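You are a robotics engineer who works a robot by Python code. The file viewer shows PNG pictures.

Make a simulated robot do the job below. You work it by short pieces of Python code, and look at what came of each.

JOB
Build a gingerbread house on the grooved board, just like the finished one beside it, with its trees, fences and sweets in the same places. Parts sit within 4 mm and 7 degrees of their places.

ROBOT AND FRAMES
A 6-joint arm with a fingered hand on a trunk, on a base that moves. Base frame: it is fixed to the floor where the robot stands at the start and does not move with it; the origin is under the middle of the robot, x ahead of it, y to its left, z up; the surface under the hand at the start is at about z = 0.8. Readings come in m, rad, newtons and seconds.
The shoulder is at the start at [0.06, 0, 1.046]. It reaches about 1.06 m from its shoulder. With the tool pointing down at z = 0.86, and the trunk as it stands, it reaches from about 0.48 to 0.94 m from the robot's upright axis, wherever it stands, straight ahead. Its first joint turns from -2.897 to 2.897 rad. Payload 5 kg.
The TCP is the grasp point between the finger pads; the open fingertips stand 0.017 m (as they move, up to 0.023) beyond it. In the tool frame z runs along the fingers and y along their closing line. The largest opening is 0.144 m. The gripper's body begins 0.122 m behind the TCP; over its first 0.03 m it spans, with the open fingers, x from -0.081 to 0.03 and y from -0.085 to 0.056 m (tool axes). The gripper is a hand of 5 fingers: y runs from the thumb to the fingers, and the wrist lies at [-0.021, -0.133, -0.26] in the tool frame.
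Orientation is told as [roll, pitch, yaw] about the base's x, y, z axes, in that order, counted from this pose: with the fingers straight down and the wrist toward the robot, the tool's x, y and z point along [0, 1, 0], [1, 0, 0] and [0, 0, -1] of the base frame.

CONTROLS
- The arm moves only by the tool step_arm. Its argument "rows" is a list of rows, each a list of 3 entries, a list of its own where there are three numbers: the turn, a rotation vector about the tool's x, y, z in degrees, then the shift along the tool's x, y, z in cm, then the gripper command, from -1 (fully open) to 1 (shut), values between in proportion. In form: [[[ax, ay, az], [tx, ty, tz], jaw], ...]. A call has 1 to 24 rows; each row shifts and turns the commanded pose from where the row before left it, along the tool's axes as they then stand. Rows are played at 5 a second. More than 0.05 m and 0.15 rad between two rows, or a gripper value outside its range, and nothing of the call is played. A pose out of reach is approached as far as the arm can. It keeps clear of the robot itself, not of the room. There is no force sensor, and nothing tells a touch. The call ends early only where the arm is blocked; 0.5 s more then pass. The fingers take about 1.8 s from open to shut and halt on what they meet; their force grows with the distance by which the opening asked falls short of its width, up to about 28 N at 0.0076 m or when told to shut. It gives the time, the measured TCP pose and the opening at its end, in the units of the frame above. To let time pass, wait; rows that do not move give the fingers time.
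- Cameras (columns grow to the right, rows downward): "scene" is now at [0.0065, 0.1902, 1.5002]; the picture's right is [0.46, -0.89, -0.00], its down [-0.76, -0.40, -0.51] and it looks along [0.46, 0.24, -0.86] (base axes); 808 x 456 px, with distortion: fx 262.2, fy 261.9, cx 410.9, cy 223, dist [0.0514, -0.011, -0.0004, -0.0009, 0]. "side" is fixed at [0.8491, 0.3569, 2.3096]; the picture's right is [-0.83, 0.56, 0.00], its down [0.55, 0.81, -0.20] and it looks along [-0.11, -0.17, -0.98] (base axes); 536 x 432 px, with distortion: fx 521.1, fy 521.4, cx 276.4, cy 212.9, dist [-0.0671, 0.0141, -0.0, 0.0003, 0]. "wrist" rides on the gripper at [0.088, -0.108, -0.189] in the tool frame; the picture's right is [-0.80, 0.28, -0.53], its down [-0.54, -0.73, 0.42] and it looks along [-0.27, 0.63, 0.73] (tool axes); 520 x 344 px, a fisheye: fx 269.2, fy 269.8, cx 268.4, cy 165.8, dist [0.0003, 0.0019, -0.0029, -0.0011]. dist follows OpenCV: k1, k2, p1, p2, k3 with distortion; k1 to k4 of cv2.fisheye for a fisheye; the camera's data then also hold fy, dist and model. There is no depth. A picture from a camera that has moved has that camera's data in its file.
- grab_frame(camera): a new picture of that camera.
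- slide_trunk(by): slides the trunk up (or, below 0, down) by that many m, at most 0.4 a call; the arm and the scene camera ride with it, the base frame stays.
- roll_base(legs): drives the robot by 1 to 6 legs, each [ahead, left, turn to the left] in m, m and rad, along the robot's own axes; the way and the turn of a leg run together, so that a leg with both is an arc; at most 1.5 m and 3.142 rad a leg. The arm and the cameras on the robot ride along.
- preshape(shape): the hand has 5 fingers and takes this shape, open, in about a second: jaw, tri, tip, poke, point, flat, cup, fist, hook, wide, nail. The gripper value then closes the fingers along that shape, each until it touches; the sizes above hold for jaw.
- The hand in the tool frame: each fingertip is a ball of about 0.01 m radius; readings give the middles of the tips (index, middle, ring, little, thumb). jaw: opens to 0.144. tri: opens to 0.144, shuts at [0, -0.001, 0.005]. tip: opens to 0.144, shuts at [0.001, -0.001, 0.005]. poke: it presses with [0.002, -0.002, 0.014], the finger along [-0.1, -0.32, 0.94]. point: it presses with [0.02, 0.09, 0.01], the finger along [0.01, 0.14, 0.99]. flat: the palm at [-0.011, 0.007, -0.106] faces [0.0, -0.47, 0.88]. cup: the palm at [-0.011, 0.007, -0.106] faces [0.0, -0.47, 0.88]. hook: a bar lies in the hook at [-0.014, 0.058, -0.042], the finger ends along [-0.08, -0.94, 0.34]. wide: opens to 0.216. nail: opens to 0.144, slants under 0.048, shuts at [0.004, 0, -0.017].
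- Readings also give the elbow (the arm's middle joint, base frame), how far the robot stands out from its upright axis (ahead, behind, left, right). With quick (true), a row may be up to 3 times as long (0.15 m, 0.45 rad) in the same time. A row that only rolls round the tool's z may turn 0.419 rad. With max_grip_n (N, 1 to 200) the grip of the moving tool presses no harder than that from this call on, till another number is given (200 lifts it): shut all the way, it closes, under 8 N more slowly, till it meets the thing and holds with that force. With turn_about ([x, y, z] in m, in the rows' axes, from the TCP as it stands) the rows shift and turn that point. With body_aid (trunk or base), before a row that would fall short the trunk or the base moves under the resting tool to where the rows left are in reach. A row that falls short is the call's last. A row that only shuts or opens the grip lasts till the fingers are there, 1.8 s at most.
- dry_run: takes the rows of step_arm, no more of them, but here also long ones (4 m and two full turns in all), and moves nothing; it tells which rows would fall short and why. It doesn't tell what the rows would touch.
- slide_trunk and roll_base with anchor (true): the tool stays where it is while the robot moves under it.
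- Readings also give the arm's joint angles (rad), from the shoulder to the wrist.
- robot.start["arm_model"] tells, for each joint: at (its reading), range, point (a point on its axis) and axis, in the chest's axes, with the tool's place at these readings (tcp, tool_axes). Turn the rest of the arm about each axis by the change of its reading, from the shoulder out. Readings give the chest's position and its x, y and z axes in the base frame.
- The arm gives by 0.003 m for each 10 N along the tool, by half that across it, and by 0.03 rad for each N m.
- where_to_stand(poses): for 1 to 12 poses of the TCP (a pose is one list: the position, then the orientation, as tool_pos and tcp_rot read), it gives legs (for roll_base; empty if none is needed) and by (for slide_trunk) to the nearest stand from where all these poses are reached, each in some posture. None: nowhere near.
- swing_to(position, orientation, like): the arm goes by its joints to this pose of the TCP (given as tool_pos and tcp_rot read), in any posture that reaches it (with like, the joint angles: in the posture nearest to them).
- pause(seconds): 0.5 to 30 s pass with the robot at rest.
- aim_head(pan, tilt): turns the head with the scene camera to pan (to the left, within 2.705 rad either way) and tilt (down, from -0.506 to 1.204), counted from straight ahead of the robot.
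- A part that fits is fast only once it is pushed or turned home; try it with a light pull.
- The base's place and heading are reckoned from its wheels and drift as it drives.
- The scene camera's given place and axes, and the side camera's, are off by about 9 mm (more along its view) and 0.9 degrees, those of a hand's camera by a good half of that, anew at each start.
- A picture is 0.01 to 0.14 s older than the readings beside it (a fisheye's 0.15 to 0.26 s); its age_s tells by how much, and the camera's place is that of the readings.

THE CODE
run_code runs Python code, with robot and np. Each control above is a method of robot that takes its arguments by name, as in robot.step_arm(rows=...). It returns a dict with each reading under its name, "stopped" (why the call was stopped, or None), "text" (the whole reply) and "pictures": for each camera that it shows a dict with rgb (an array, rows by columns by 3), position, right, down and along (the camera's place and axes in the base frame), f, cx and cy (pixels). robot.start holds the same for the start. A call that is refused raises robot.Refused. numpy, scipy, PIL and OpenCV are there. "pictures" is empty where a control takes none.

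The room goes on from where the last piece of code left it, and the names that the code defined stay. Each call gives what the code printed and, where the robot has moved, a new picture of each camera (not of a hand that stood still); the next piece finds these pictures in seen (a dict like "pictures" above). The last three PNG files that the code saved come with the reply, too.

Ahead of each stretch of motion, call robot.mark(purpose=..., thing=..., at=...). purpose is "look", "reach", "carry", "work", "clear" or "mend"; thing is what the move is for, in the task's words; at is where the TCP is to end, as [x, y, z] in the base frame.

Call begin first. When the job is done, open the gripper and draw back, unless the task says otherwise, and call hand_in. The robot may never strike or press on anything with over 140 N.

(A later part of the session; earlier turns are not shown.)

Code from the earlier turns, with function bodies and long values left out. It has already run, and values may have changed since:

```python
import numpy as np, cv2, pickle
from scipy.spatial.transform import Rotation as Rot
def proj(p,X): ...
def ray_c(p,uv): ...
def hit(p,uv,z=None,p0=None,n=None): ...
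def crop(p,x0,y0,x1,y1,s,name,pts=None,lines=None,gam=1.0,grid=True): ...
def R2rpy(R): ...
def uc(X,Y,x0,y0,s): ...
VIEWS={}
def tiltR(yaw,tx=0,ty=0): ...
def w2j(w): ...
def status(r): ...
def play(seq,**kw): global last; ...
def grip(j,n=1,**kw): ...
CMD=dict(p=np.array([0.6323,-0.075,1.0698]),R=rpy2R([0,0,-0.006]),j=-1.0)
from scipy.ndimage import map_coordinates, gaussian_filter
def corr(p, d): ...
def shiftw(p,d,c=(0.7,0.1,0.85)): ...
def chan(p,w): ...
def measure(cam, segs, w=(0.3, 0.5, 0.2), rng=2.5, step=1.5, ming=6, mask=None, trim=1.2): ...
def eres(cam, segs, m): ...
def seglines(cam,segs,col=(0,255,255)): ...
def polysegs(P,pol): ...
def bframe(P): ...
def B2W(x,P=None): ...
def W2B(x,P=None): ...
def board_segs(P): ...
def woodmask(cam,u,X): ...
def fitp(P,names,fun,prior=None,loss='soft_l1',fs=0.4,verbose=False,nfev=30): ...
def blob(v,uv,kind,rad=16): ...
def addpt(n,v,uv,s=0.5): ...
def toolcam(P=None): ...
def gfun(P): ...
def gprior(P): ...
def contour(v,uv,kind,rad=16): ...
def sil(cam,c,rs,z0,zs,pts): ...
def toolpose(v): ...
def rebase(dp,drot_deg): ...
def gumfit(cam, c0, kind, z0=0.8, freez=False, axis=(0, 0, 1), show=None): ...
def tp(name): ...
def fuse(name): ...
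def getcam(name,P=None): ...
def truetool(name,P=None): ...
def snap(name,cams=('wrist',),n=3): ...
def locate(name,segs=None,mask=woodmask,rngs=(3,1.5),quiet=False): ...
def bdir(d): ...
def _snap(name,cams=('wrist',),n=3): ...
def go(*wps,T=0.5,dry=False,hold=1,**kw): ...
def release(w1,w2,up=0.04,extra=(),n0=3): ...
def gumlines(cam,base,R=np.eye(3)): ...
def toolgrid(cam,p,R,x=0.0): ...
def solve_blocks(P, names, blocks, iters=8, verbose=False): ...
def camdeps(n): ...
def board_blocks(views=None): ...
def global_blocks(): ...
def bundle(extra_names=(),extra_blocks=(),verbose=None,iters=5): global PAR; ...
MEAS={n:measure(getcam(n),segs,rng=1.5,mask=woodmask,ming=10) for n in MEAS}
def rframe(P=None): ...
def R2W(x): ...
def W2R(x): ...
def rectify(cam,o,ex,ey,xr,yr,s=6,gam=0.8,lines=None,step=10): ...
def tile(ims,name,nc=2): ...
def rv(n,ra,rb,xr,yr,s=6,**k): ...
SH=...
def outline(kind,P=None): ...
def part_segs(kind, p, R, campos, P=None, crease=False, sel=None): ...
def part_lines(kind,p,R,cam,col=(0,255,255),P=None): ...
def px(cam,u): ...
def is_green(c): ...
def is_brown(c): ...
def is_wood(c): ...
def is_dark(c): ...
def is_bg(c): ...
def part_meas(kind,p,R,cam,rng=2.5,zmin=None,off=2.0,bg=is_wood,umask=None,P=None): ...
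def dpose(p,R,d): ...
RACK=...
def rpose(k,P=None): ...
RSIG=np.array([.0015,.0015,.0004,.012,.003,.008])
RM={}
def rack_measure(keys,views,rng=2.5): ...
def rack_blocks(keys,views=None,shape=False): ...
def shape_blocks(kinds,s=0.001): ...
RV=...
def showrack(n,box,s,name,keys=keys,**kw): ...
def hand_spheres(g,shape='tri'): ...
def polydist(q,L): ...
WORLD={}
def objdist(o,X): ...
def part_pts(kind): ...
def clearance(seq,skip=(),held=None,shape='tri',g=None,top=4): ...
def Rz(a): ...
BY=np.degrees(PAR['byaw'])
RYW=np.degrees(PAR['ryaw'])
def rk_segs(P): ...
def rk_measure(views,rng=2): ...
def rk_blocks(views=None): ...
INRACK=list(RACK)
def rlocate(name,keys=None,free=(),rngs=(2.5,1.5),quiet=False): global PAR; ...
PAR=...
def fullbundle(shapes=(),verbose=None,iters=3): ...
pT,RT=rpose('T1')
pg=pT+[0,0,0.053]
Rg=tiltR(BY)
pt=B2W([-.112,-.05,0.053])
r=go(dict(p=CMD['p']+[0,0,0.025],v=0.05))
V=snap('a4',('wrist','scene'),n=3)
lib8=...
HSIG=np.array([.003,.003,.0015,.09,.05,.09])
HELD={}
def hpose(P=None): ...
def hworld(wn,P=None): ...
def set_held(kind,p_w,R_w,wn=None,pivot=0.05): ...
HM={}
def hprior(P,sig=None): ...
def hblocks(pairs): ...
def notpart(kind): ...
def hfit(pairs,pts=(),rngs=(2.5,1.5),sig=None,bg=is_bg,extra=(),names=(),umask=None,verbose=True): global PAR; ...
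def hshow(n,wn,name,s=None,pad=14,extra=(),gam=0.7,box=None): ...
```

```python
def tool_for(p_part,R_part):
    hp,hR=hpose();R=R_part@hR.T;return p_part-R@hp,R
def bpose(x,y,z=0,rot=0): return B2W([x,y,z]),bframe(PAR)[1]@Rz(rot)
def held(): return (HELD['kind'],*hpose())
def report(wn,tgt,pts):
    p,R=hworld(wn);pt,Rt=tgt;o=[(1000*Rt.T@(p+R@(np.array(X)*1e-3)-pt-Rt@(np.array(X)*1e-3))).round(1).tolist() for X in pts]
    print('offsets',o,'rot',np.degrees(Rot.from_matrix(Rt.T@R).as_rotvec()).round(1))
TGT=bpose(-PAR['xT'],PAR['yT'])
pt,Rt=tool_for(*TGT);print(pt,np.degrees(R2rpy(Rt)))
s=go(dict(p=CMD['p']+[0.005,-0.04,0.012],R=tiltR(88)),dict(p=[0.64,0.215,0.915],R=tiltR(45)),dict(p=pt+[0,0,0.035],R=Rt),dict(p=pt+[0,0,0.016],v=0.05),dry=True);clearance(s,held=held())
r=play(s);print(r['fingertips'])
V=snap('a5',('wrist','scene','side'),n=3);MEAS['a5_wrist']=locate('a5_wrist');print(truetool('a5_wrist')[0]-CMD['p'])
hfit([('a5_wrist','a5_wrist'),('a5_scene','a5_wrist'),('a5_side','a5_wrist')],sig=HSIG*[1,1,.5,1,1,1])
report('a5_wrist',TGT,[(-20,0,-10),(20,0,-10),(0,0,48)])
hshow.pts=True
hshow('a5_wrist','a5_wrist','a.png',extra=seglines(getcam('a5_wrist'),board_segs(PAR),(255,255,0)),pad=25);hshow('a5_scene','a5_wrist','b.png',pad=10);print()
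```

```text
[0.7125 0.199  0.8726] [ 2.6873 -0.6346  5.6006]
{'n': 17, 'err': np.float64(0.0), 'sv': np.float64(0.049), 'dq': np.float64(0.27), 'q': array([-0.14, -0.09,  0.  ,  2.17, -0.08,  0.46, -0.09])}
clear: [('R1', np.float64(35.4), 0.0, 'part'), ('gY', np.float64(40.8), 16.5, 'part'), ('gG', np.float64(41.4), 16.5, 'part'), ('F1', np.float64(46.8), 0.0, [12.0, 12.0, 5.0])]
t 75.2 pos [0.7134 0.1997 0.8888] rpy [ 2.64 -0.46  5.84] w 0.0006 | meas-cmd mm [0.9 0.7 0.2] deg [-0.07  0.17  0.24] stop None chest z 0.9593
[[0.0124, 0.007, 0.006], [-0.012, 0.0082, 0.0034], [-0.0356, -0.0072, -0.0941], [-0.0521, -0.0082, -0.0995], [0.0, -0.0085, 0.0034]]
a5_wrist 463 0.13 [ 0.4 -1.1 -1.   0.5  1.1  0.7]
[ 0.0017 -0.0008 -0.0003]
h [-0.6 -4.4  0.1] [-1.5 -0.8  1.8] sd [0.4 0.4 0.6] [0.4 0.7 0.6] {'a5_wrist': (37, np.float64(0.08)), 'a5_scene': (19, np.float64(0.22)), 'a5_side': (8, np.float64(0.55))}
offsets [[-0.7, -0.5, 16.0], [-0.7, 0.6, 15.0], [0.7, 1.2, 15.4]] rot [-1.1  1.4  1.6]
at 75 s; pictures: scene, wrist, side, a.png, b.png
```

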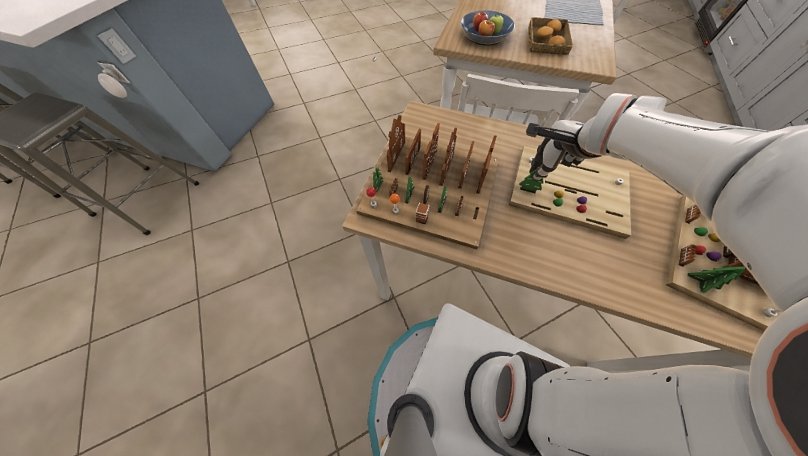

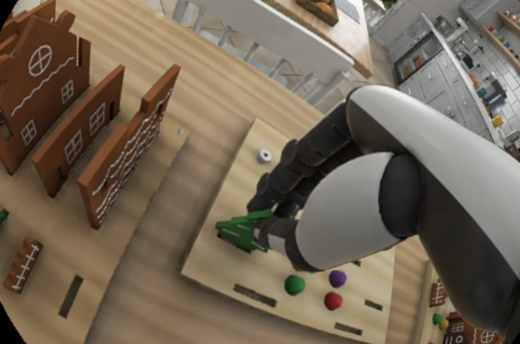

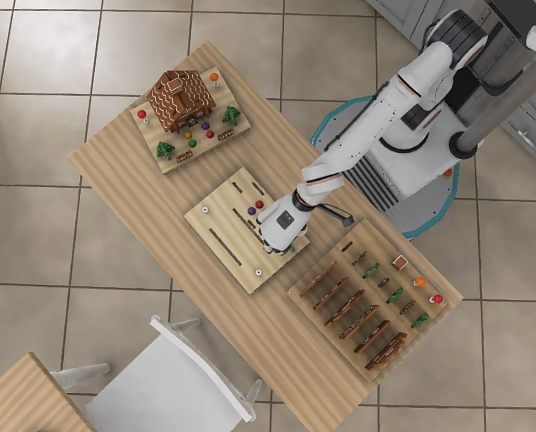

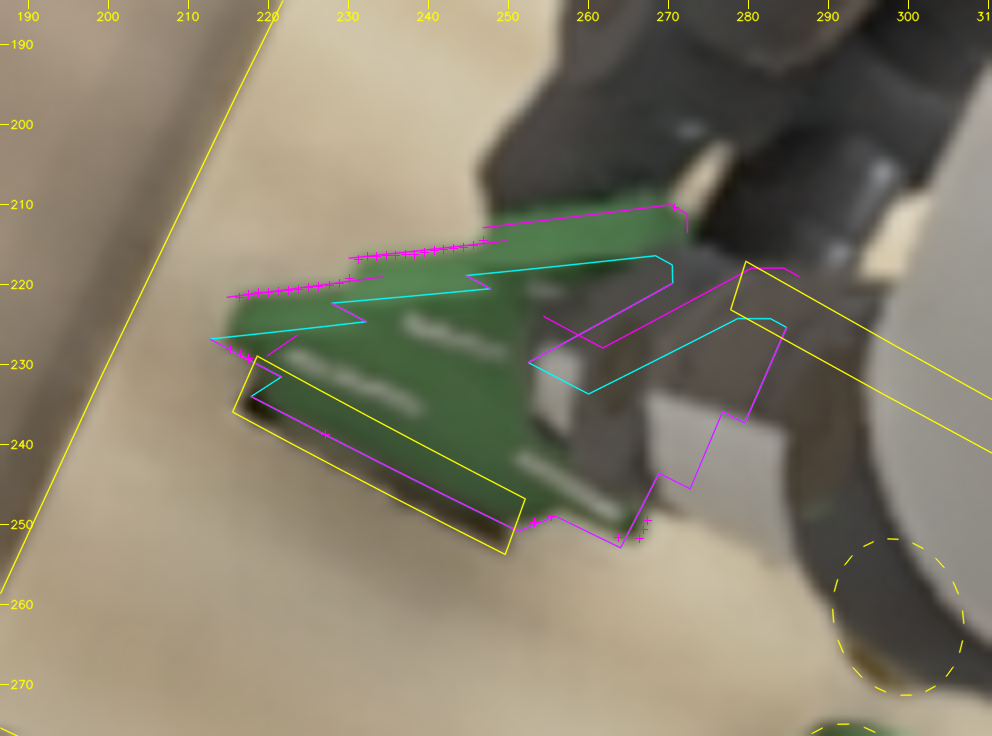

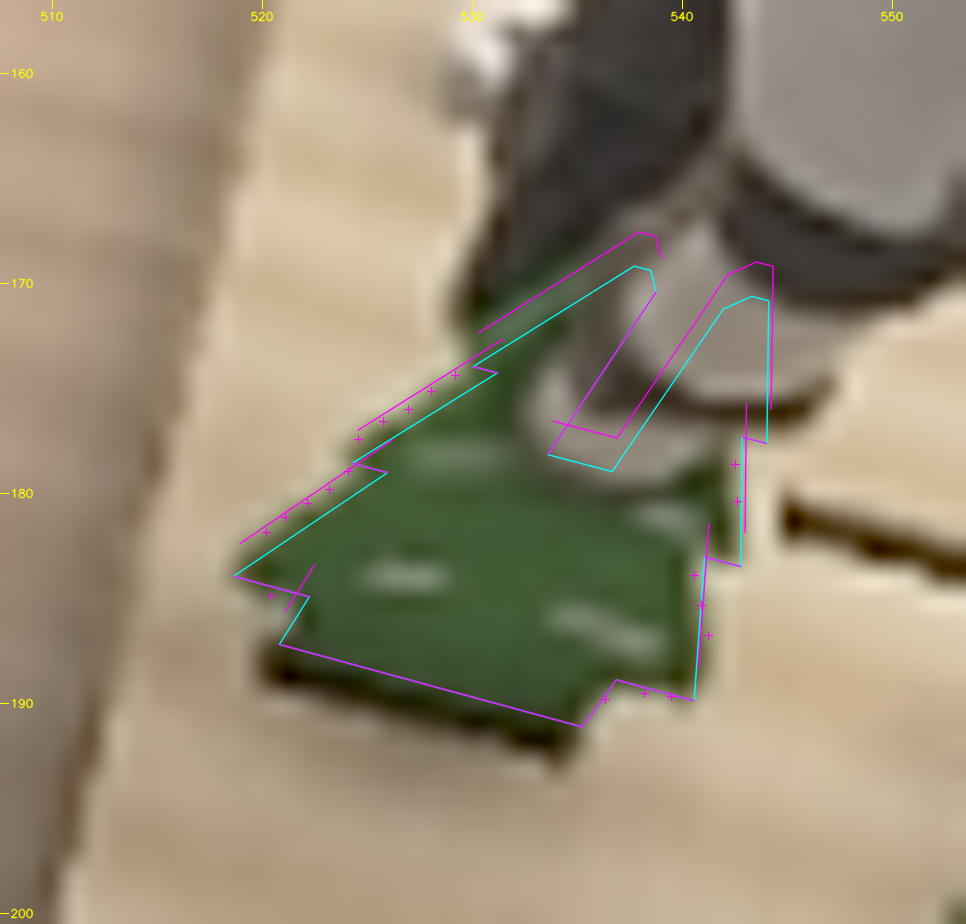

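```python
lib9=r'''
ICE={}   # kind -> function(P)-> (segments Nx4 in m, blob flag)
def mirror(S): S=np.array(S).reshape(-1,4);return np.vstack([S,S*[-1,1,-1,1]])
ICE0=dict(A=np.array([23,6,7.5,9,17,29,7,32,13,49.5,7,53])*1e-3)
PAR.setdefault('ic_A',ICE0['A'].copy());PAR.setdefault('yi',0.0034)
ICE['A']=lambda P:mirror(P['ic_A']);ICE['B']=lambda P:mirror(P['ic_A'])-[0,.01,0,.01]
ICEDEP=dict(A='ic_A',B='ic_A');TWO='ABF'
def ice_segs(kind,p,R,campos,P=None):
    P=P or PAR
    if kind not in ICE: return []
    c=R.T@(campos-p);y=-P['yi'] if c[1]<0 else P['yi']
    if y>0 and kind not in TWO: return []
    S=ICE[kind](P);A=np.stack([S[:,0],y+0*S[:,0],S[:,1]],1)@R.T+p;B=np.stack([S[:,2],y+0*S[:,0],S[:,3]],1)@R.T+p
    return [(A[i],B[i],A[i],0) for i in range(len(S))]
def ice_meas(kind,p,R,cam,rng=2.0,zmin=None,umask=None):
    segs=ice_segs(kind,p,R,cam['position']);im=chan(cam,(0.1,0.1,0.8));H,W=im.shape;isp=is_green if kind in 'AB' else (is_dark if kind=='D' else is_brown)
    out=[];blobs=[];ss=np.arange(-rng-2,rng+2.01,0.25)
    for i,(A,B,_,_) in enumerate(segs):
        if zmin is not None and min((R.T@(A-p))[2],(R.T@(B-p))[2])<zmin: continue
        ab=proj(cam,[A,B]);L=np.linalg.norm(ab[1]-ab[0])
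        if ab.min()<7 or ab[:,0].max()>W-8 or ab[:,1].max()>H-8: continue
        tg=(ab[1]-ab[0])/L;nr=np.array([-tg[1],tg[0]])
        if kind in 'AB':
            c=ab.mean(0);ok=True
            for it in range(3):
                a=np.arange(-L/2-3,L/2+3.01,.5);b=np.arange(-2.75,2.76,.5);g=c+a[:,None,None]*tg+b[None,:,None]*nr;v=map_coordinates(im,[g[...,1],g[...,0]],order=1)
                bd=np.vstack([g[0,2:-2],g[-1,2:-2],g[::2,0],g[::2,-1]]);bgv=np.median(np.r_[v[0],v[-1],v[:,0],v[:,-1]]);w=np.clip(v-bgv-0.3*(v.max()-bgv),0,None)
                if v.max()-bgv<18: ok=False;break
                c=(g*w[...,None]).sum((0,1))/w.sum()
            if ok and np.mean([isp(px(cam,u)) for u in bd])>0.93 and max(w[0].max(),w[-1].max(),w[:,0].max(),w[:,-1].max())<=0 and np.linalg.norm(c-ab.mean(0))<rng+1.5 and (umask is None or umask(c)): blobs.append((i,*c))
            continue
        n=max(1,int(L/1.5))
        for t in (np.arange(n)+.5)/n:
            u=proj(cam,A+t*(B-A))[0];c=u+ss[:,None]*nr;v=map_coordinates(im,[c[:,1],c[:,0]],order=3,prefilter=False)
            d=v[8:-8]-np.maximum(v[:-16],v[16:]);j=np.argmax(d*np.exp(-.5*(ss[8:-8]/(1.5*rng))**2))
            if d[j]<10 or j in(0,len(d)-1): continue
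            w=np.clip(v[j:j+17]-(v[j+8]-0.6*d[j]),0,None);s=(w*ss[j:j+17]).sum()/w.sum();q=u+s*nr
            if isp(px(cam,q+2.6*nr)) and isp(px(cam,q-2.6*nr)) and (umask is None or umask(q)): out.append((i,*q,*nr))
    M=np.array(out).reshape(-1,5);Bl=np.array(blobs).reshape(-1,3)
    return dict(i=M[:,0].astype(int),uv=M[:,1:3],rc=ray_c(cam,M[:,1:3]),rn=ray_c(cam,M[:,1:3]+M[:,3:5])-ray_c(cam,M[:,1:3]),bi=Bl[:,0].astype(int),buv=Bl[:,1:])
def part_res(kind,p,R,c,m,P,sig):
    r=[(eres(c,part_segs(kind,p,R,c['position'],P,sel=m['sel']),m)-P['bias']*100)/sig];ic=m.get('ice')
    if ic is not None and (len(ic['i']) or len(ic['bi'])):
        S=ice_segs(kind,p,R,c['position'],P)
        if len(S):
            r.append(eres(c,S,ic)/sig)
            if len(ic['bi']): r.append(((proj(c,[(S[i][0]+S[i][1])/2 for i in ic['bi']])-ic['buv'])/0.2).ravel())
    return np.concatenate(r)
_pm=globals().get('_pm') or part_meas
def part_meas(kind,p,R,cam,rng=2.5,zmin=None,umask=None,**k):
    m=_pm(kind,p,R,cam,rng=rng,zmin=zmin,umask=umask,**k)
    if cam['model']=='fisheye' and kind in ICE: m['ice']=ice_meas(kind,p,R,cam,rng=min(rng,2),zmin=zmin,umask=umask)
    return m
def nmeas(m): return len(m['i'])+(len(m['ice']['i'])+3*len(m['ice']['bi']) if 'ice' in m else 0)
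def rack_measure(keys,views,rng=2.5):
    for k in keys:
        for n in views:
            m=part_meas(RACK[k][0],*rpose(k),getcam(n),rng=rng,zmin=0.002,off=2.0 if 'wrist' in n else 1.3)
            if nmeas(m)>=6: RM[k,n]=m
            else: RM.pop((k,n),None)
def rack_blocks(keys,views=None):
    B=[]
    for (k,n),m in RM.items():
        if k not in keys or (views is not None and n not in views): continue
        kind=RACK[k][0]
        B.append((camdeps(n)+['r_'+k,'ryaw','sh_'+kind,'yi',ICEDEP.get(kind,'')],lambda P,k=k,n=n,m=m,kind=kind:part_res(kind,*rpose(k,P),getcam(n,P),m,P,0.6),1.0))
    for k in keys: B.append((['r_'+k],lambda P,k=k:P['r_'+k]/RSIG,None))
    return B
def hblocks(pairs):
    kind=HELD['kind']
    return [(camdeps(n)+['h','e_'+wn,'sh_'+kind,'yi',ICEDEP.get(kind,'')],lambda P,n=n,wn=wn,m=HM[n]:part_res(kind,*hworld(wn,P),getcam(n,P),m,P,0.5),1.2) for n,wn in pairs if n in HM]
def ice_blocks(kinds,s=0.001): return [(['ic_'+k],lambda P,k=k:(P['ic_'+k]-ICE0[k])/s,None) for k in kinds]+[(['yi'],lambda P:np.array([(P['yi']-.0034)/.0004]),None)]
def mpts(m): return np.vstack([m['uv']]+([m['ice']['uv'],m['ice']['buv']] if 'ice' in m else []))
def hshow(n,wn,name,s=None,pad=14,extra=(),gam=0.7,box=None,pts=True):
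    c=getcam(n);L=part_lines(HELD['kind'],*hworld(wn),c);u=np.vstack([l[0] for l in L]);a=u.min(0)-pad;b=u.max(0)+pad
    if box: a,b=np.array(box[:2]),np.array(box[2:])
    s=s or max(2,int(1000/max(b-a)));L+=seglines(c,ice_segs(HELD['kind'],*hworld(wn),c['position']),(255,0,0))
    return crop(c,a[0],a[1],b[0],b[1],s,name,lines=L+list(extra),pts=mpts(HM[n]) if pts and n in HM and len(mpts(HM[n])) else None,gam=gam)
'''
open('lib9.py','w').write(lib9); exec(lib9)
TV=[n for n in RV+['a1_wrist','a2_wrist'] if 'wrist' in n];tk=['T1','T2','T3','T4']
for rng in (2,1.5):
    rack_measure(tk,TV,rng)
    PAR=solve_blocks(PAR,['r_'+k for k in tk]+['sh_A','sh_B','ic_A','yi'],rack_blocks(tk)+shape_blocks('AB',0.0008)+ice_blocks('A'),verbose=['r_T1','r_T2','sh_A','sh_B','ic_A','yi'] if rng<2 else False)
print({(k,n):m['ice']['bi'].tolist() for (k,n),m in RM.items() if 'ice' in m and len(m['ice']['bi'])})
set_held('A',*rpose('T1'),'a3_wrist',pivot=0.048);PAR['h']=np.array([0,-.004,0,0,-.02,0.01])
pairs=[('a4_wrist','a4_wrist'),('a4_scene','a4_wrist'),('a5_wrist','a5_wrist'),('a5_scene','a5_wrist')]
PAR['e_a5_scene']=np.zeros(6);MEAS['a5_scene']=locate('a5_scene')
hfit(pairs,sig=HSIG*[1,1,.5,1,1,1])
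report('a5_wrist',TGT,[(-20,0,-10),(20,0,-10),(0,0,48)])
hshow('a5_wrist','a5_wrist','a.png',extra=seglines(getcam('a5_wrist'),board_segs(PAR),(255,255,0)));hshow('a4_wrist','a4_wrist','b.png');print()
```

```text
r_T1 [ 0.08 -0.19  0.26  2.52 -1.71 -1.13] +- [0.07 0.2  0.22 4.36 1.86 5.06]
  r_T2 [ 0.07  0.33  0.28  0.56 -1.88 -2.01] +- [0.11 0.27 0.25 6.35 2.58 6.35]
  sh_A [ 20.   -10.    20.     0.    30.53   0.25  19.14  24.34  24.38  24.59  15.36  46.05  19.    46.34   8.63  67.93   6.45  67.19   3.97  64.73   3.71  34.37] +- [0.8  0.8  0.8  0.8  0.38 0.73 0.34 0.62 0.32 0.62 0.4  0.71 0.4  0.7  0.37 0.64 0.73 0.67 0.23 0.72 0.31 0.44]
  sh_B [  3.82  24.66   3.99 -10.    29.55 -10.18  19.87  14.76  24.23  14.64  14.34  35.6   18.59  36.18   0.26  75.12] +- [0.26 0.41 0.54 0.8  0.6  0.77 0.44 0.74 0.38 0.71 0.38 0.68 0.36 0.68 0.42 0.73]
  ic_A [22.52  7.25  7.02 10.25 17.51 29.96  7.51 32.96 13.23 50.35  7.23 53.85] +- [0.74 0.77 0.74 0.77 0.72 0.75 0.72 0.75 0.72 0.77 0.72 0.77]
  yi [3.69] +- [0.18]
{('T1', 'v2_wrist'): [3, 4], ('T1', 'v3_wrist'): [4], ('T1', 'v9c_wrist'): [4], ('T1', 'p1_wrist'): [3, 4], ('T1', 'g3_wrist'): [0, 1], ('T1', 'g4_wrist'): [1, 4], ('T2', 'v2_wrist'): [5], ('T2', 'p1_wrist'): [5], ('T2', 'g3_wrist'): [2], ('T2', 'g4_wrist'): [2], ('T1', 'a1_wrist'): [4, 5], ('T2', 'a1_wrist'): [5], ('T1', 'a2_wrist'): [4, 5]}
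a5_scene 160 0.15 [ 0.5 -0.3 -0.1  0.3 -0.2 -0.4]
h [-0.5 -3.8 -0.1] [-1.1 -1.8  1.1] sd [0.2 0.2 0.4] [0.3 0.3 0.3] {'a4_wrist': (34, np.float64(0.28)), 'a4_scene': (16, np.float64(0.08)), 'a5_wrist': (37, np.float64(0.27)), 'a5_scene': (21, np.float64(0.15))}
offsets [[0.7, 0.8, 15.4], [0.7, 1.5, 15.1], [1.1, 1.8, 15.2]] rot [-0.6  0.4  1. ]
at 75 s; pictures: a.png, b.png
```

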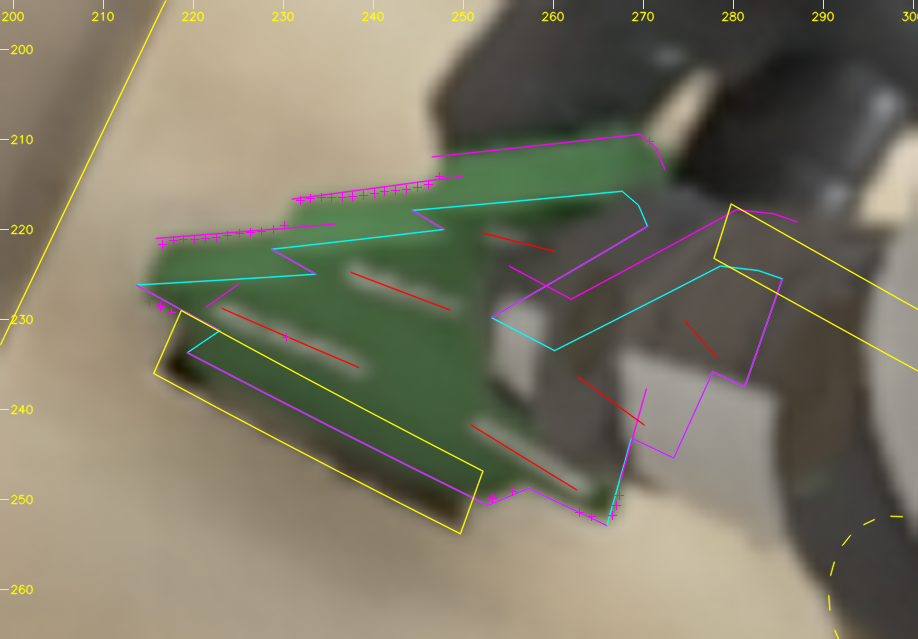

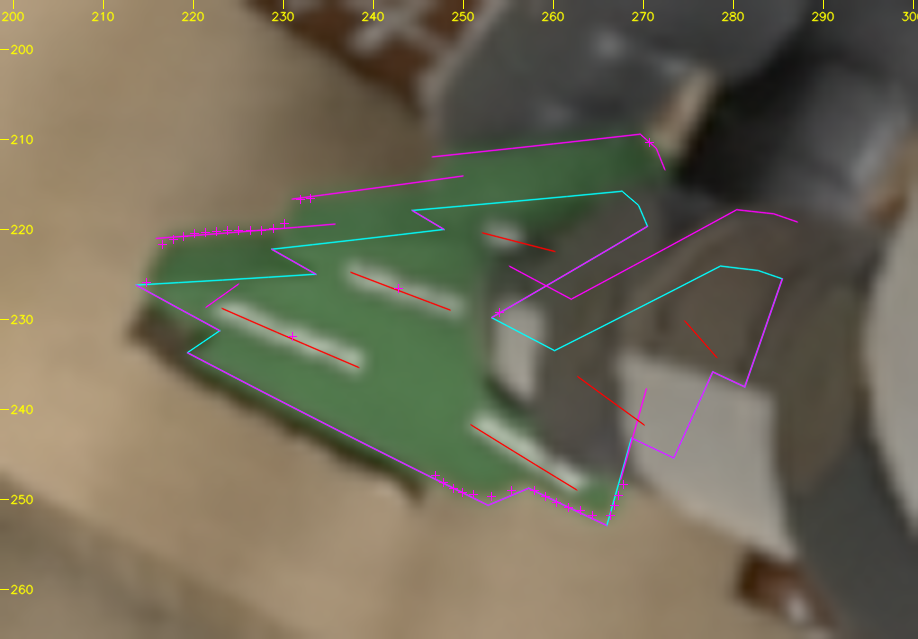

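```python
def aligned(wn,tgt):
    p,R=truetool(wn);pt,Rt=tool_for(*tgt);cm=VIEWS[wn]['cmd']
    return pt-(p-cm['p']),Rt@R.T@cm['R']
pa,Ra=aligned('a5_wrist',TGT);print((pa-CMD['p'])*1000)
r=go(dict(p=pa+[0,0,0.0125],R=Ra,t=0.4),dict(p=pa+[0,0,0.004],v=0.015),T=0.3);print(r['fingertips'])
V=snap('a6',('wrist','scene'),n=2);locate('a6_wrist');print(truetool('a6_wrist')[0]-CMD['p'])
report('a6_wrist',TGT,[(-20,0,-10),(20,0,-10),(0,0,48)])
hshow('a6_wrist','a6_wrist','a.png',extra=seglines(getcam('a6_wrist'),board_segs(PAR),(255,255,0)));hshow('a6_scene','a6_wrist','b.png');print()
```

```text
[ -1.951    0.8509 -15.1973]
t 76.9 pos [0.7107 0.1998 0.884 ] rpy [ 2.29 -1.43  4.98] w 0.0005 | meas-cmd mm [ 0.2 -0.   6.6] deg [-0.01 -0.21  0.39] stop None chest z 0.9594
[[0.0124, 0.007, 0.006], [-0.012, 0.0082, 0.0034], [-0.0356, -0.0072, -0.0941], [-0.0521, -0.0082, -0.0995], [0.0008, -0.0079, 0.0025]]
a6_wrist 466 0.13 [ 1.6 -0.3 -1.   0.4  0.9  0.3]
[ 0.0016 -0.0003  0.0052]
offsets [[-0.5, 0.3, 9.5], [-0.5, 0.4, 9.5], [-0.5, 0.0, 9.5]] rot [0.3 0.  0.1]
at 77 s; pictures: scene, wrist, side, a.png, b.png
```

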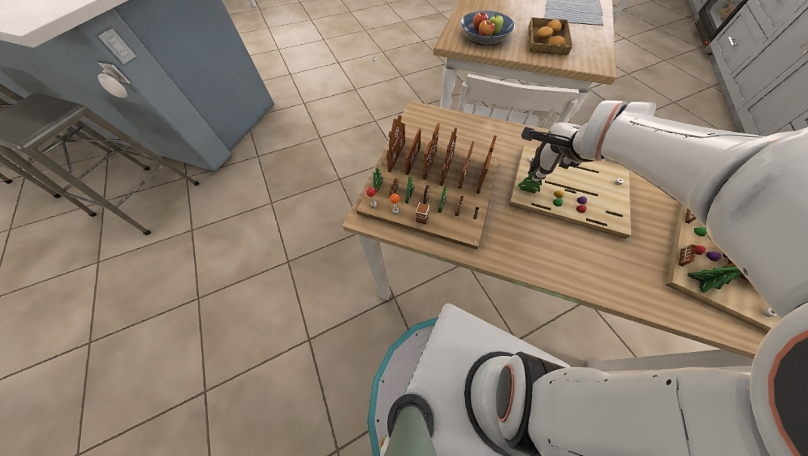

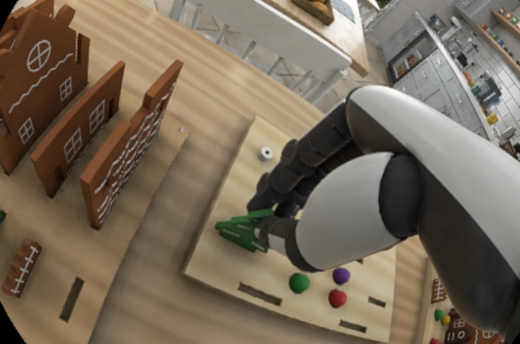

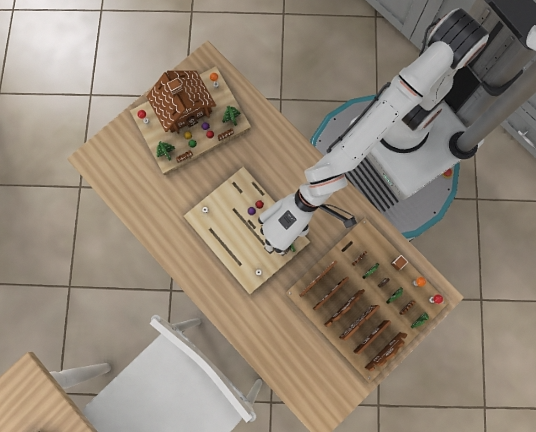

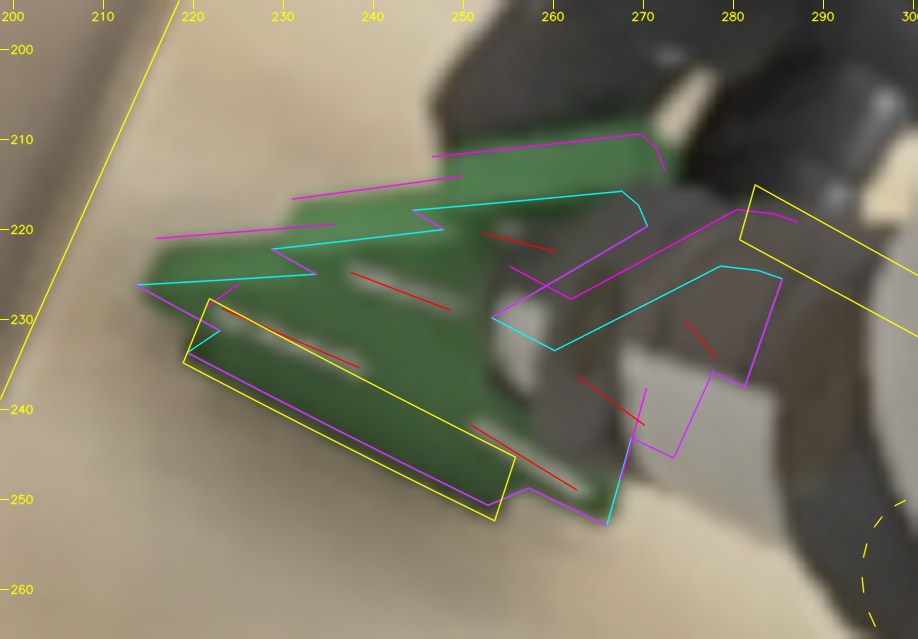

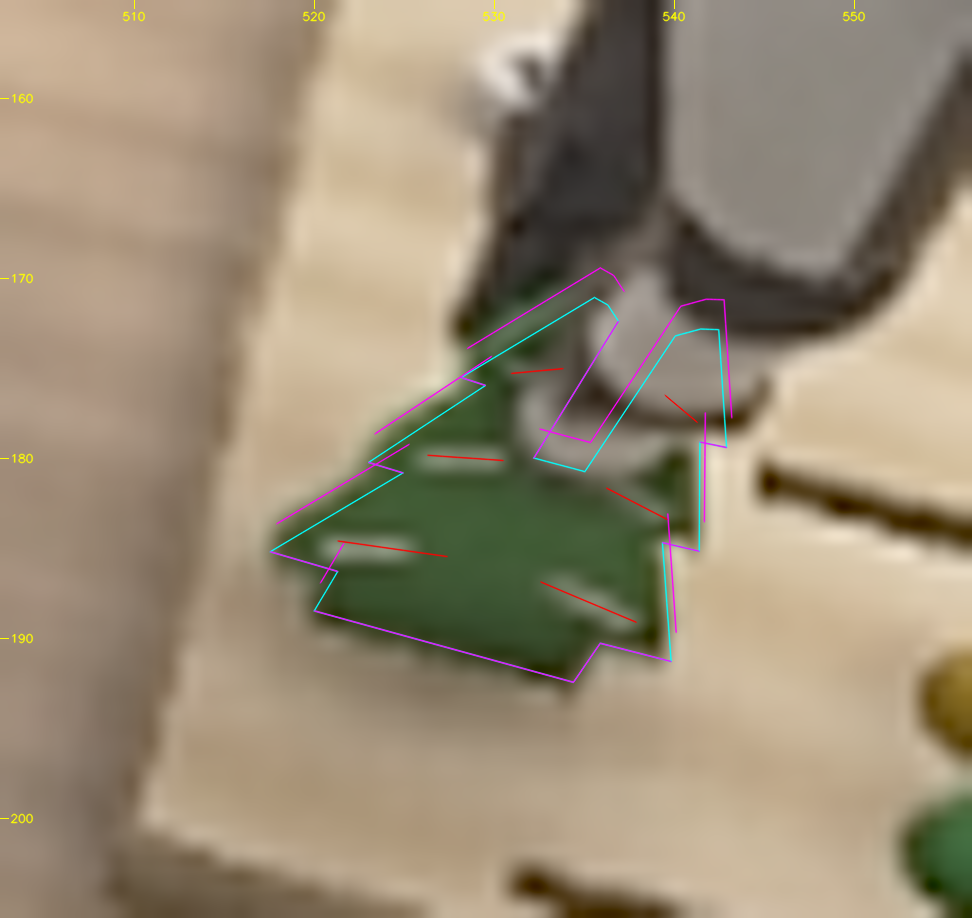

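```python
V=snap('a6b',('wrist','scene','side'),n=6);PAR['e_a6b_wrist']=PAR['e_a6_wrist'].copy();locate('a6b_wrist')
c=getcam('a6b_wrist');o,R=bframe(PAR)
rect=[[(-PAR['tl']*1000,-PAR['gw']*1000),(PAR['tl']*1000,-PAR['gw']*1000),(PAR['tl']*1000,PAR['gw']*1000),(-PAR['tl']*1000,PAR['gw']*1000)]]
tile([rectify(c,TGT[0],R[:,0],R[:,1],(-35,35),(-15,15),s=14,gam=0.5),rectify(c,TGT[0],R[:,0],R[:,1],(-35,35),(-15,15),s=14,gam=0.5,lines=rect),rectify(getcam('y3_wrist'),TGT[0],R[:,0],R[:,1],(-35,35),(-15,15),s=14,gam=0.8,lines=rect)],'a.png',1)
hfit([('a6b_wrist','a6b_wrist'),('a6b_scene','a6b_wrist')],sig=HSIG*[1,1,.5,1,1,1]);report('a6b_wrist',TGT,[(-20,0,-10),(20,0,-10),(0,0,48)])
p,R_=hworld('a4_wrist')
tile([rectify(getcam('a4_wrist'),p-0.003*R_[:,1],R_[:,0],R_[:,2],(-40,40),(-25,25),s=12,gam=0.7,lines=[outline('A')[0]*1000]),rectify(getcam('a5_wrist'),hworld('a5_wrist')[0]-0.003*hworld('a5_wrist')[1][:,1],hworld('a5_wrist')[1][:,0],hworld('a5_wrist')[1][:,2],(-40,40),(-25,25),s=12,gam=0.55)],'b.png',1)
```

```text
a6b_wrist 466 0.13 [ 1.6 -0.3 -1.   0.4  0.9  0.3]
h [ 0.1 -3.1 -0.2] [-3.6 -1.   0.9] sd [0.3 0.3 0.6] [0.3 0.5 0.4] {'a6b_wrist': (70, np.float64(0.19)), 'a6b_scene': (31, np.float64(0.32))}
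offsets [[-0.8, -1.4, 9.7], [-0.8, -1.5, 9.1], [0.1, 0.8, 9.4]] rot [-2.2  0.9 -0.1]
at 77 s; pictures: a.png, b.png
```

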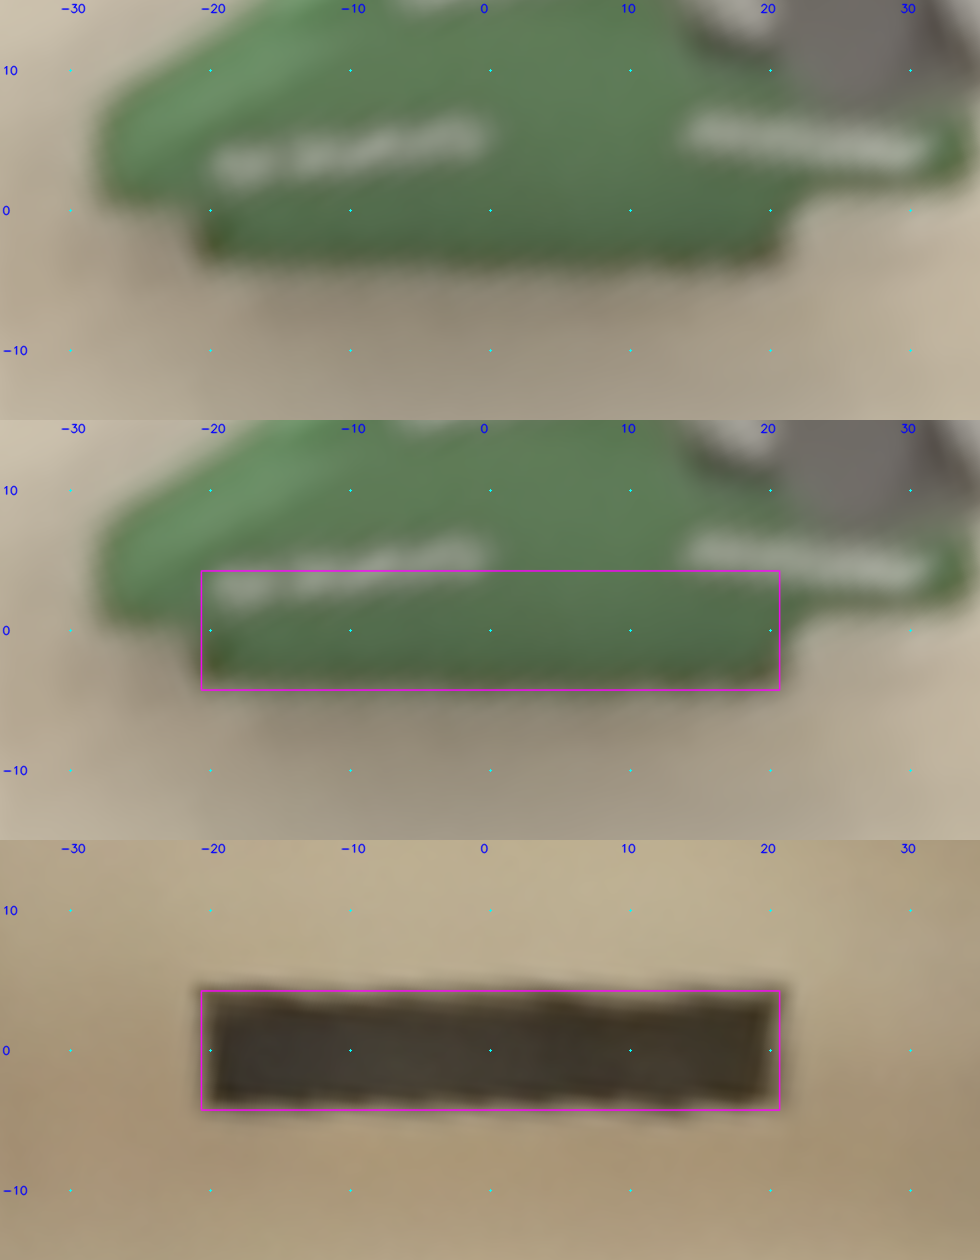

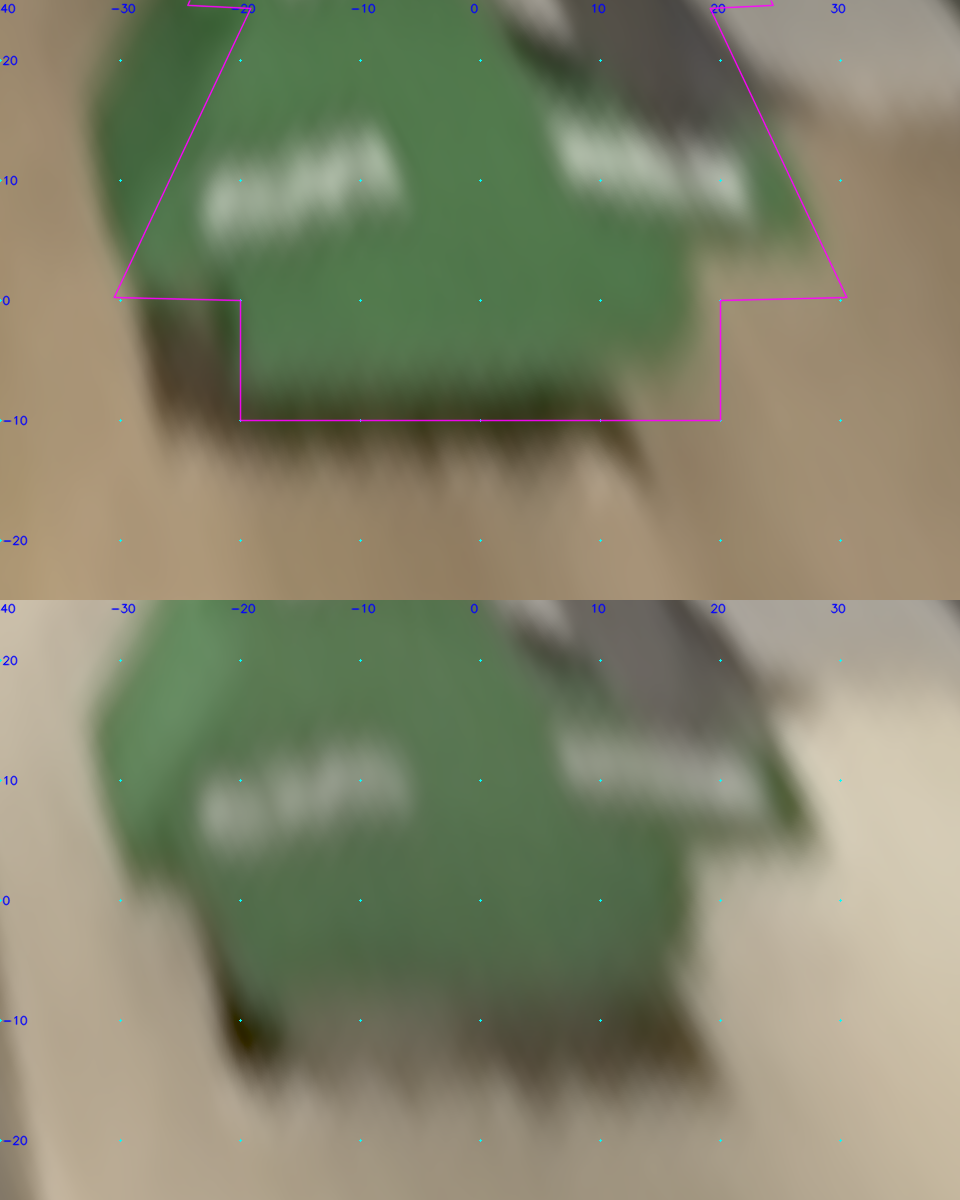

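```python
robot.mark(purpose="mend",thing="lower tree half",at=pa.tolist())
sh=PAR['sh_A'].reshape(-1,2).copy();sh[0]=[.019,-.0098];sh[1]=[.019,0];sh[2]=[.030,0];PAR['sh_A']=sh.ravel();SH['A']=[tuple(x) for x in sh*1000]
r=go(dict(p=CMD['p']+[0,0,0.0075],t=0.4),dict(p=CMD['p']+bdir([0.0003,0.0007,0.008]),R=Rz(-1.0)@CMD['R'],t=0.3),T=0.2);print(r['fingertips'])
V=snap('a7',('wrist','scene'),n=4);locate('a7_wrist');print(truetool('a7_wrist')[0]-CMD['p'])
src=open('lib9.py').read().replace("np.mean([isp(px(cam,u)) for u in bd])>0.93 and max(w[0].max(),w[-1].max(),w[:,0].max(),w[:,-1].max())<=0","np.mean([isp(px(cam,u)) for u in bd])>0.7 and max(w[0].max(),w[-1].max(),w[:,0].max(),w[:,-1].max())<=0.15*w.max()")
open('lib9.py','w').write(src);exec(src)
def notgroove(cam):
    segs=board_segs(PAR);o,R=bframe(PAR)
    def f(u):
        q=W2B(hit(cam,u,z=PAR['bz'])[0])
        for cx,cy,hl in [(0,0,PAR['gl']),(0,PAR['yB'],PAR['gl']),(0,PAR['yD'],PAR['dl']),(PAR['xT'],PAR['yT'],PAR['tl']),(PAR['xE'],PAR['yE'],PAR['el'])]:
            if abs(abs(q[0])-cx)<hl+.002 and abs(q[1]-cy)<PAR['gw']+.002: return False
        return True
    return f
_pm2=_pm
def _pm(kind,p,R,cam,umask=None,**k):
    ng=notgroove(cam);return _pm2(kind,p,R,cam,umask=(lambda u:ng(u) and (umask is None or umask(u))),**k)
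hfit([('a7_wrist','a7_wrist'),('a7_scene','a7_wrist')],sig=HSIG*[1,1,.5,1,1,1]);report('a7_wrist',TGT,[(-20,0,-10),(20,0,-10),(0,0,48)])
c=getcam('a7_wrist');R=bframe(PAR)[1]
hshow('a7_wrist','a7_wrist','a.png',extra=seglines(c,board_segs(PAR),(255,255,0)))
tile([rectify(c,TGT[0],R[:,0],R[:,1],(-35,35),(-15,15),s=14,gam=0.5)],'b.png',1)
```

```text
t 78.2 pos [0.7117 0.2008 0.8842] rpy [ 2.29 -0.97  3.72] w 0.0002 | meas-cmd mm [ 0.4  1.2 -1.2] deg [-0.05  0.25  0.13] stop None chest z 0.9592
[[0.0124, 0.007, 0.006], [-0.012, 0.0082, 0.0034], [-0.0356, -0.0072, -0.0941], [-0.0521, -0.0082, -0.0995], [0.0008, -0.0079, 0.0025]]
a7_wrist 477 0.13 [ 0.8 -1.   0.1 -0.6 -0.4  4.6]
[ 0.0008  0.0001 -0.0007]
h [ 0.2 -3.7  0.2] [-2.2 -0.5  1.6] sd [0.3 0.3 0.6] [0.4 0.6 0.5] {'a7_wrist': (39, np.float64(0.18)), 'a7_scene': (20, np.float64(0.17))}
offsets [[-1.4, -1.0, 12.4], [-1.4, -1.3, 11.5], [-0.1, 0.1, 11.9]] rot [-1.2  1.3 -0.4]
at 78 s; pictures: scene, wrist, side, a.png, b.png
```

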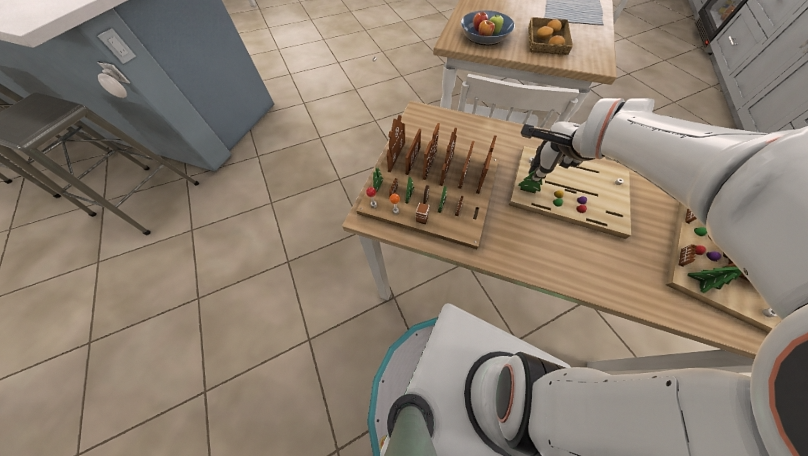

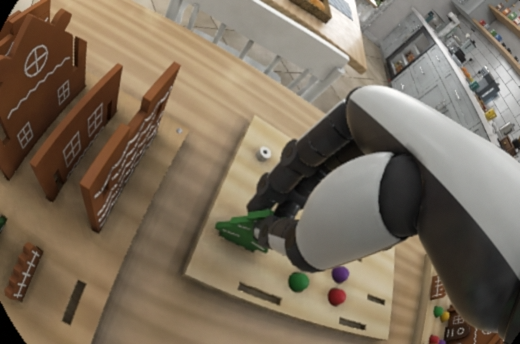

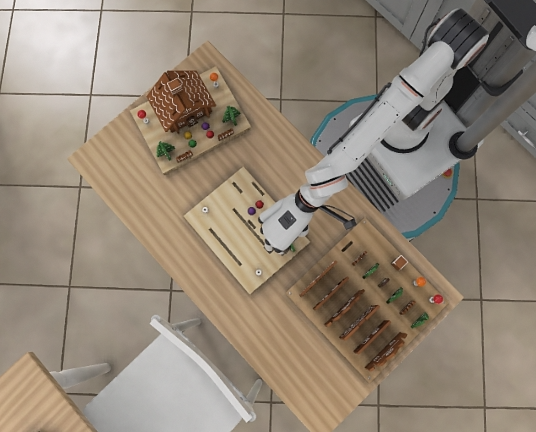

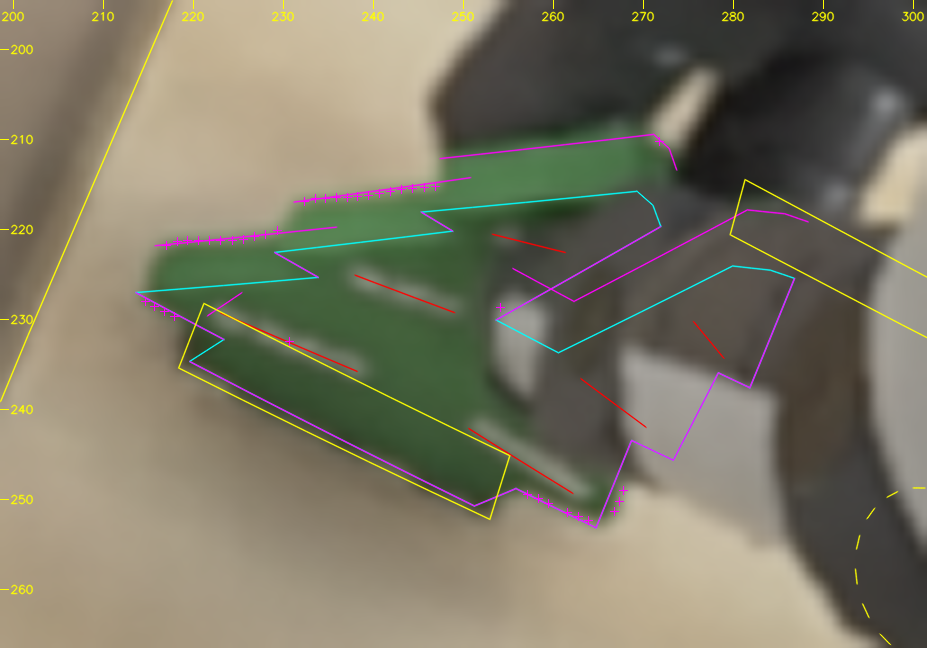

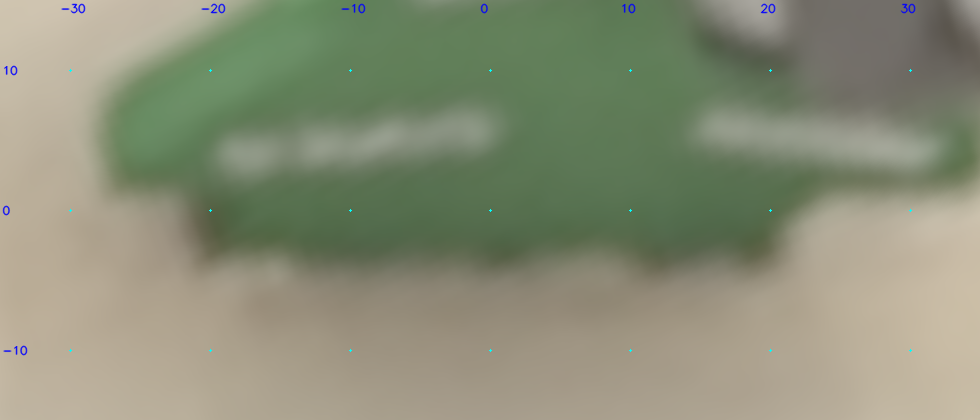

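```python
def blob_meas(kind,p,R,cam,idx=None,dbg=False):
    segs=ice_segs(kind,p,R,cam['position']);im=chan(cam,(0.45,0.1,0.45));H,W=im.shape;out=[]
    for i,(A,B,_,_) in enumerate(segs):
        if (R.T@(A-p))[2]<0.001 and kind=='B' and blob_meas.rack: continue
        ab=proj(cam,[A,B]);L=np.linalg.norm(ab[1]-ab[0])
        if ab.min()<7 or ab[:,0].max()>W-8 or ab[:,1].max()>H-8: continue
        tg=(ab[1]-ab[0])/L;nr=np.array([-tg[1],tg[0]]);c=ab.mean(0)
        for it in range(4):
            a=np.arange(-L/2-2.75,L/2+2.76,.5);b=np.arange(-2.5,2.51,.5);g=c+a[:,None,None]*tg+b[None,:,None]*nr;v=map_coordinates(im,[g[...,1],g[...,0]],order=1)
            bgv=np.median(np.r_[v[0],v[-1],v[:,0],v[:,-1]]);hi=np.median(v.max(1)[5:-5]);w=np.clip((v-bgv)/max(hi-bgv,1)-0.4,0,0.35)
            if w.sum()<=0: break
            c=(g*w[...,None]).sum((0,1))/w.sum()
        edge=np.r_[w[0],w[-1],w[:,0],w[:,-1]];ln=(w.max(1)>0.1).sum()*0.5
        good=hi-bgv>15 and (edge>0).mean()<0.06 and -0.8<ln-L<3.5 and np.linalg.norm(c-ab.mean(0))<3 and is_green(px(cam,c+3*nr)+px(cam,c-3*nr))
        if dbg: print(i,(c-ab.mean(0)).round(2),round(hi-bgv),(edge>0).mean().round(2),round(ln-L,1),good)
        if good: out.append((i,*c))
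    return np.array(out).reshape(-1,3)
blob_meas.rack=False
_im=ice_meas
def ice_meas(kind,p,R,cam,rng=2.0,zmin=None,umask=None):
    if kind not in 'AB': return _im(kind,p,R,cam,rng,zmin,umask)
    blob_meas.rack=zmin is not None;Bl=blob_meas(kind,p,R,cam);E=np.zeros((0,3))
    return dict(i=np.zeros(0,int),uv=np.zeros((0,2)),rc=E,rn=E,bi=Bl[:,0].astype(int),buv=Bl[:,1:])
blob_meas('A',*hworld('a7_wrist'),getcam('a7_wrist'),dbg=True)
# thickness as a parameter
src=open('lib6.py').read();i0=src.index('def part_segs');i1=src.index('def part_lines')
new=src[i0:i1].replace("if sel is None else sel[k:k+len(L)]","if sel is None else np.sign(sel[k:k+len(L)])*t");exec(new)
_rb=rack_blocks
def rack_blocks(keys,views=None): return [(d+['th'],f,fs) for d,f,fs in _rb(keys,views)]
rack_measure(tk,TV+['a1_scene','a2_scene'],1.5)
print({(k,n[:3]):m['ice']['bi'].tolist() for (k,n),m in RM.items() if 'ice' in m and len(m['ice']['bi'])})
PAR=solve_blocks(PAR,['r_'+k for k in RACK]+['sh_A','sh_B','ic_A','yi','th'],rack_blocks(list(RACK))+shape_blocks('AB',0.0005)+ice_blocks('A'),verbose=['r_T1','r_T2','sh_A','ic_A','yi','th'])
hfit([('a7_wrist','a7_wrist'),('a7_scene','a7_wrist')],sig=HSIG*[1,1,.5,1,1,1]);report('a7_wrist',TGT,[(-20,0,-10),(20,0,-10),(0,0,48)])
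hshow('a7_wrist','a7_wrist','a.png',extra=seglines(c,board_segs(PAR),(255,255,0)));print()
```

```text
0 [11.93  7.26] 18 0.48 0.8 False
1 [ 6.41 -0.87] 10 0.22 2.0 False
2 [1.35 7.45] 9 0.32 3.7 False
3 [ 0.09 -0.05] 35 0.0 1.9 True
4 [-0.82 -0.48] 35 0.08 2.1 False
5 [8.82 1.57] 5 0.44 0.6 False
{('T1', 'v2_'): [3, 4, 5], ('T1', 'v3_'): [3, 4, 5], ('T1', 'v6_'): [0, 3, 4], ('T1', 'v9c'): [1, 2, 3, 4, 5], ('T1', 'p1_'): [1, 2, 3, 4, 5], ('T1', 'p2_'): [0], ('T1', 'g3_'): [0, 1, 2, 4, 5], ('T1', 'g4_'): [0, 1, 2, 3, 4, 5], ('T2', 'v2_'): [5], ('T2', 'p1_'): [5], ('T2', 'g3_'): [2], ('T2', 'g4_'): [2], ('T3', 'g3_'): [2], ('T1', 'a1_'): [4, 5], ('T2', 'a1_'): [4, 5], ('T3', 'a1_'): [4], ('T1', 'a2_'): [3, 4, 5], ('T2', 'a2_'): [5]}
  r_T1 [ 0.17 -0.19  0.43  2.09  0.54  2.9 ] +- [0.07 0.18 0.17 4.   1.66 4.53]
  r_T2 [ 0.07  0.14  0.12  2.9  -2.14  4.48] +- [0.11 0.25 0.21 5.87 2.53 6.3 ]
  sh_A [19.   -9.8  19.    0.   30.37  0.18 18.93 24.26 24.21 24.52 15.31 45.99 18.99 46.31  8.6  67.85  6.81 66.68  4.14 64.48  3.78 34.18] +- [0.5  0.5  0.5  0.5  0.27 0.46 0.26 0.42 0.24 0.42 0.31 0.46 0.29 0.45 0.3  0.43 0.47 0.43 0.22 0.46 0.27 0.38]
  ic_A [22.56  7.07  7.06 10.07 17.46 29.93  7.46 32.93 13.2  50.64  7.2  54.14] +- [0.72 0.74 0.72 0.74 0.71 0.74 0.71 0.74 0.71 0.73 0.71 0.73]
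  yi [3.62] +- [0.14]
  th [6.94] +- [0.08]
h [ 0.3 -3.8  0.1] [-1.9 -0.7  2.2] sd [0.3 0.3 0.6] [0.4 0.5 0.4] {'a7_wrist': (39, np.float64(0.16)), 'a7_scene': (19, np.float64(0.23))}
offsets [[-1.1, -1.0, 12.3], [-1.1, -0.8, 11.5], [0.1, -0.0, 11.9]] rot [-0.9  1.1  0.3]
at 78 s; pictures: a.png
```

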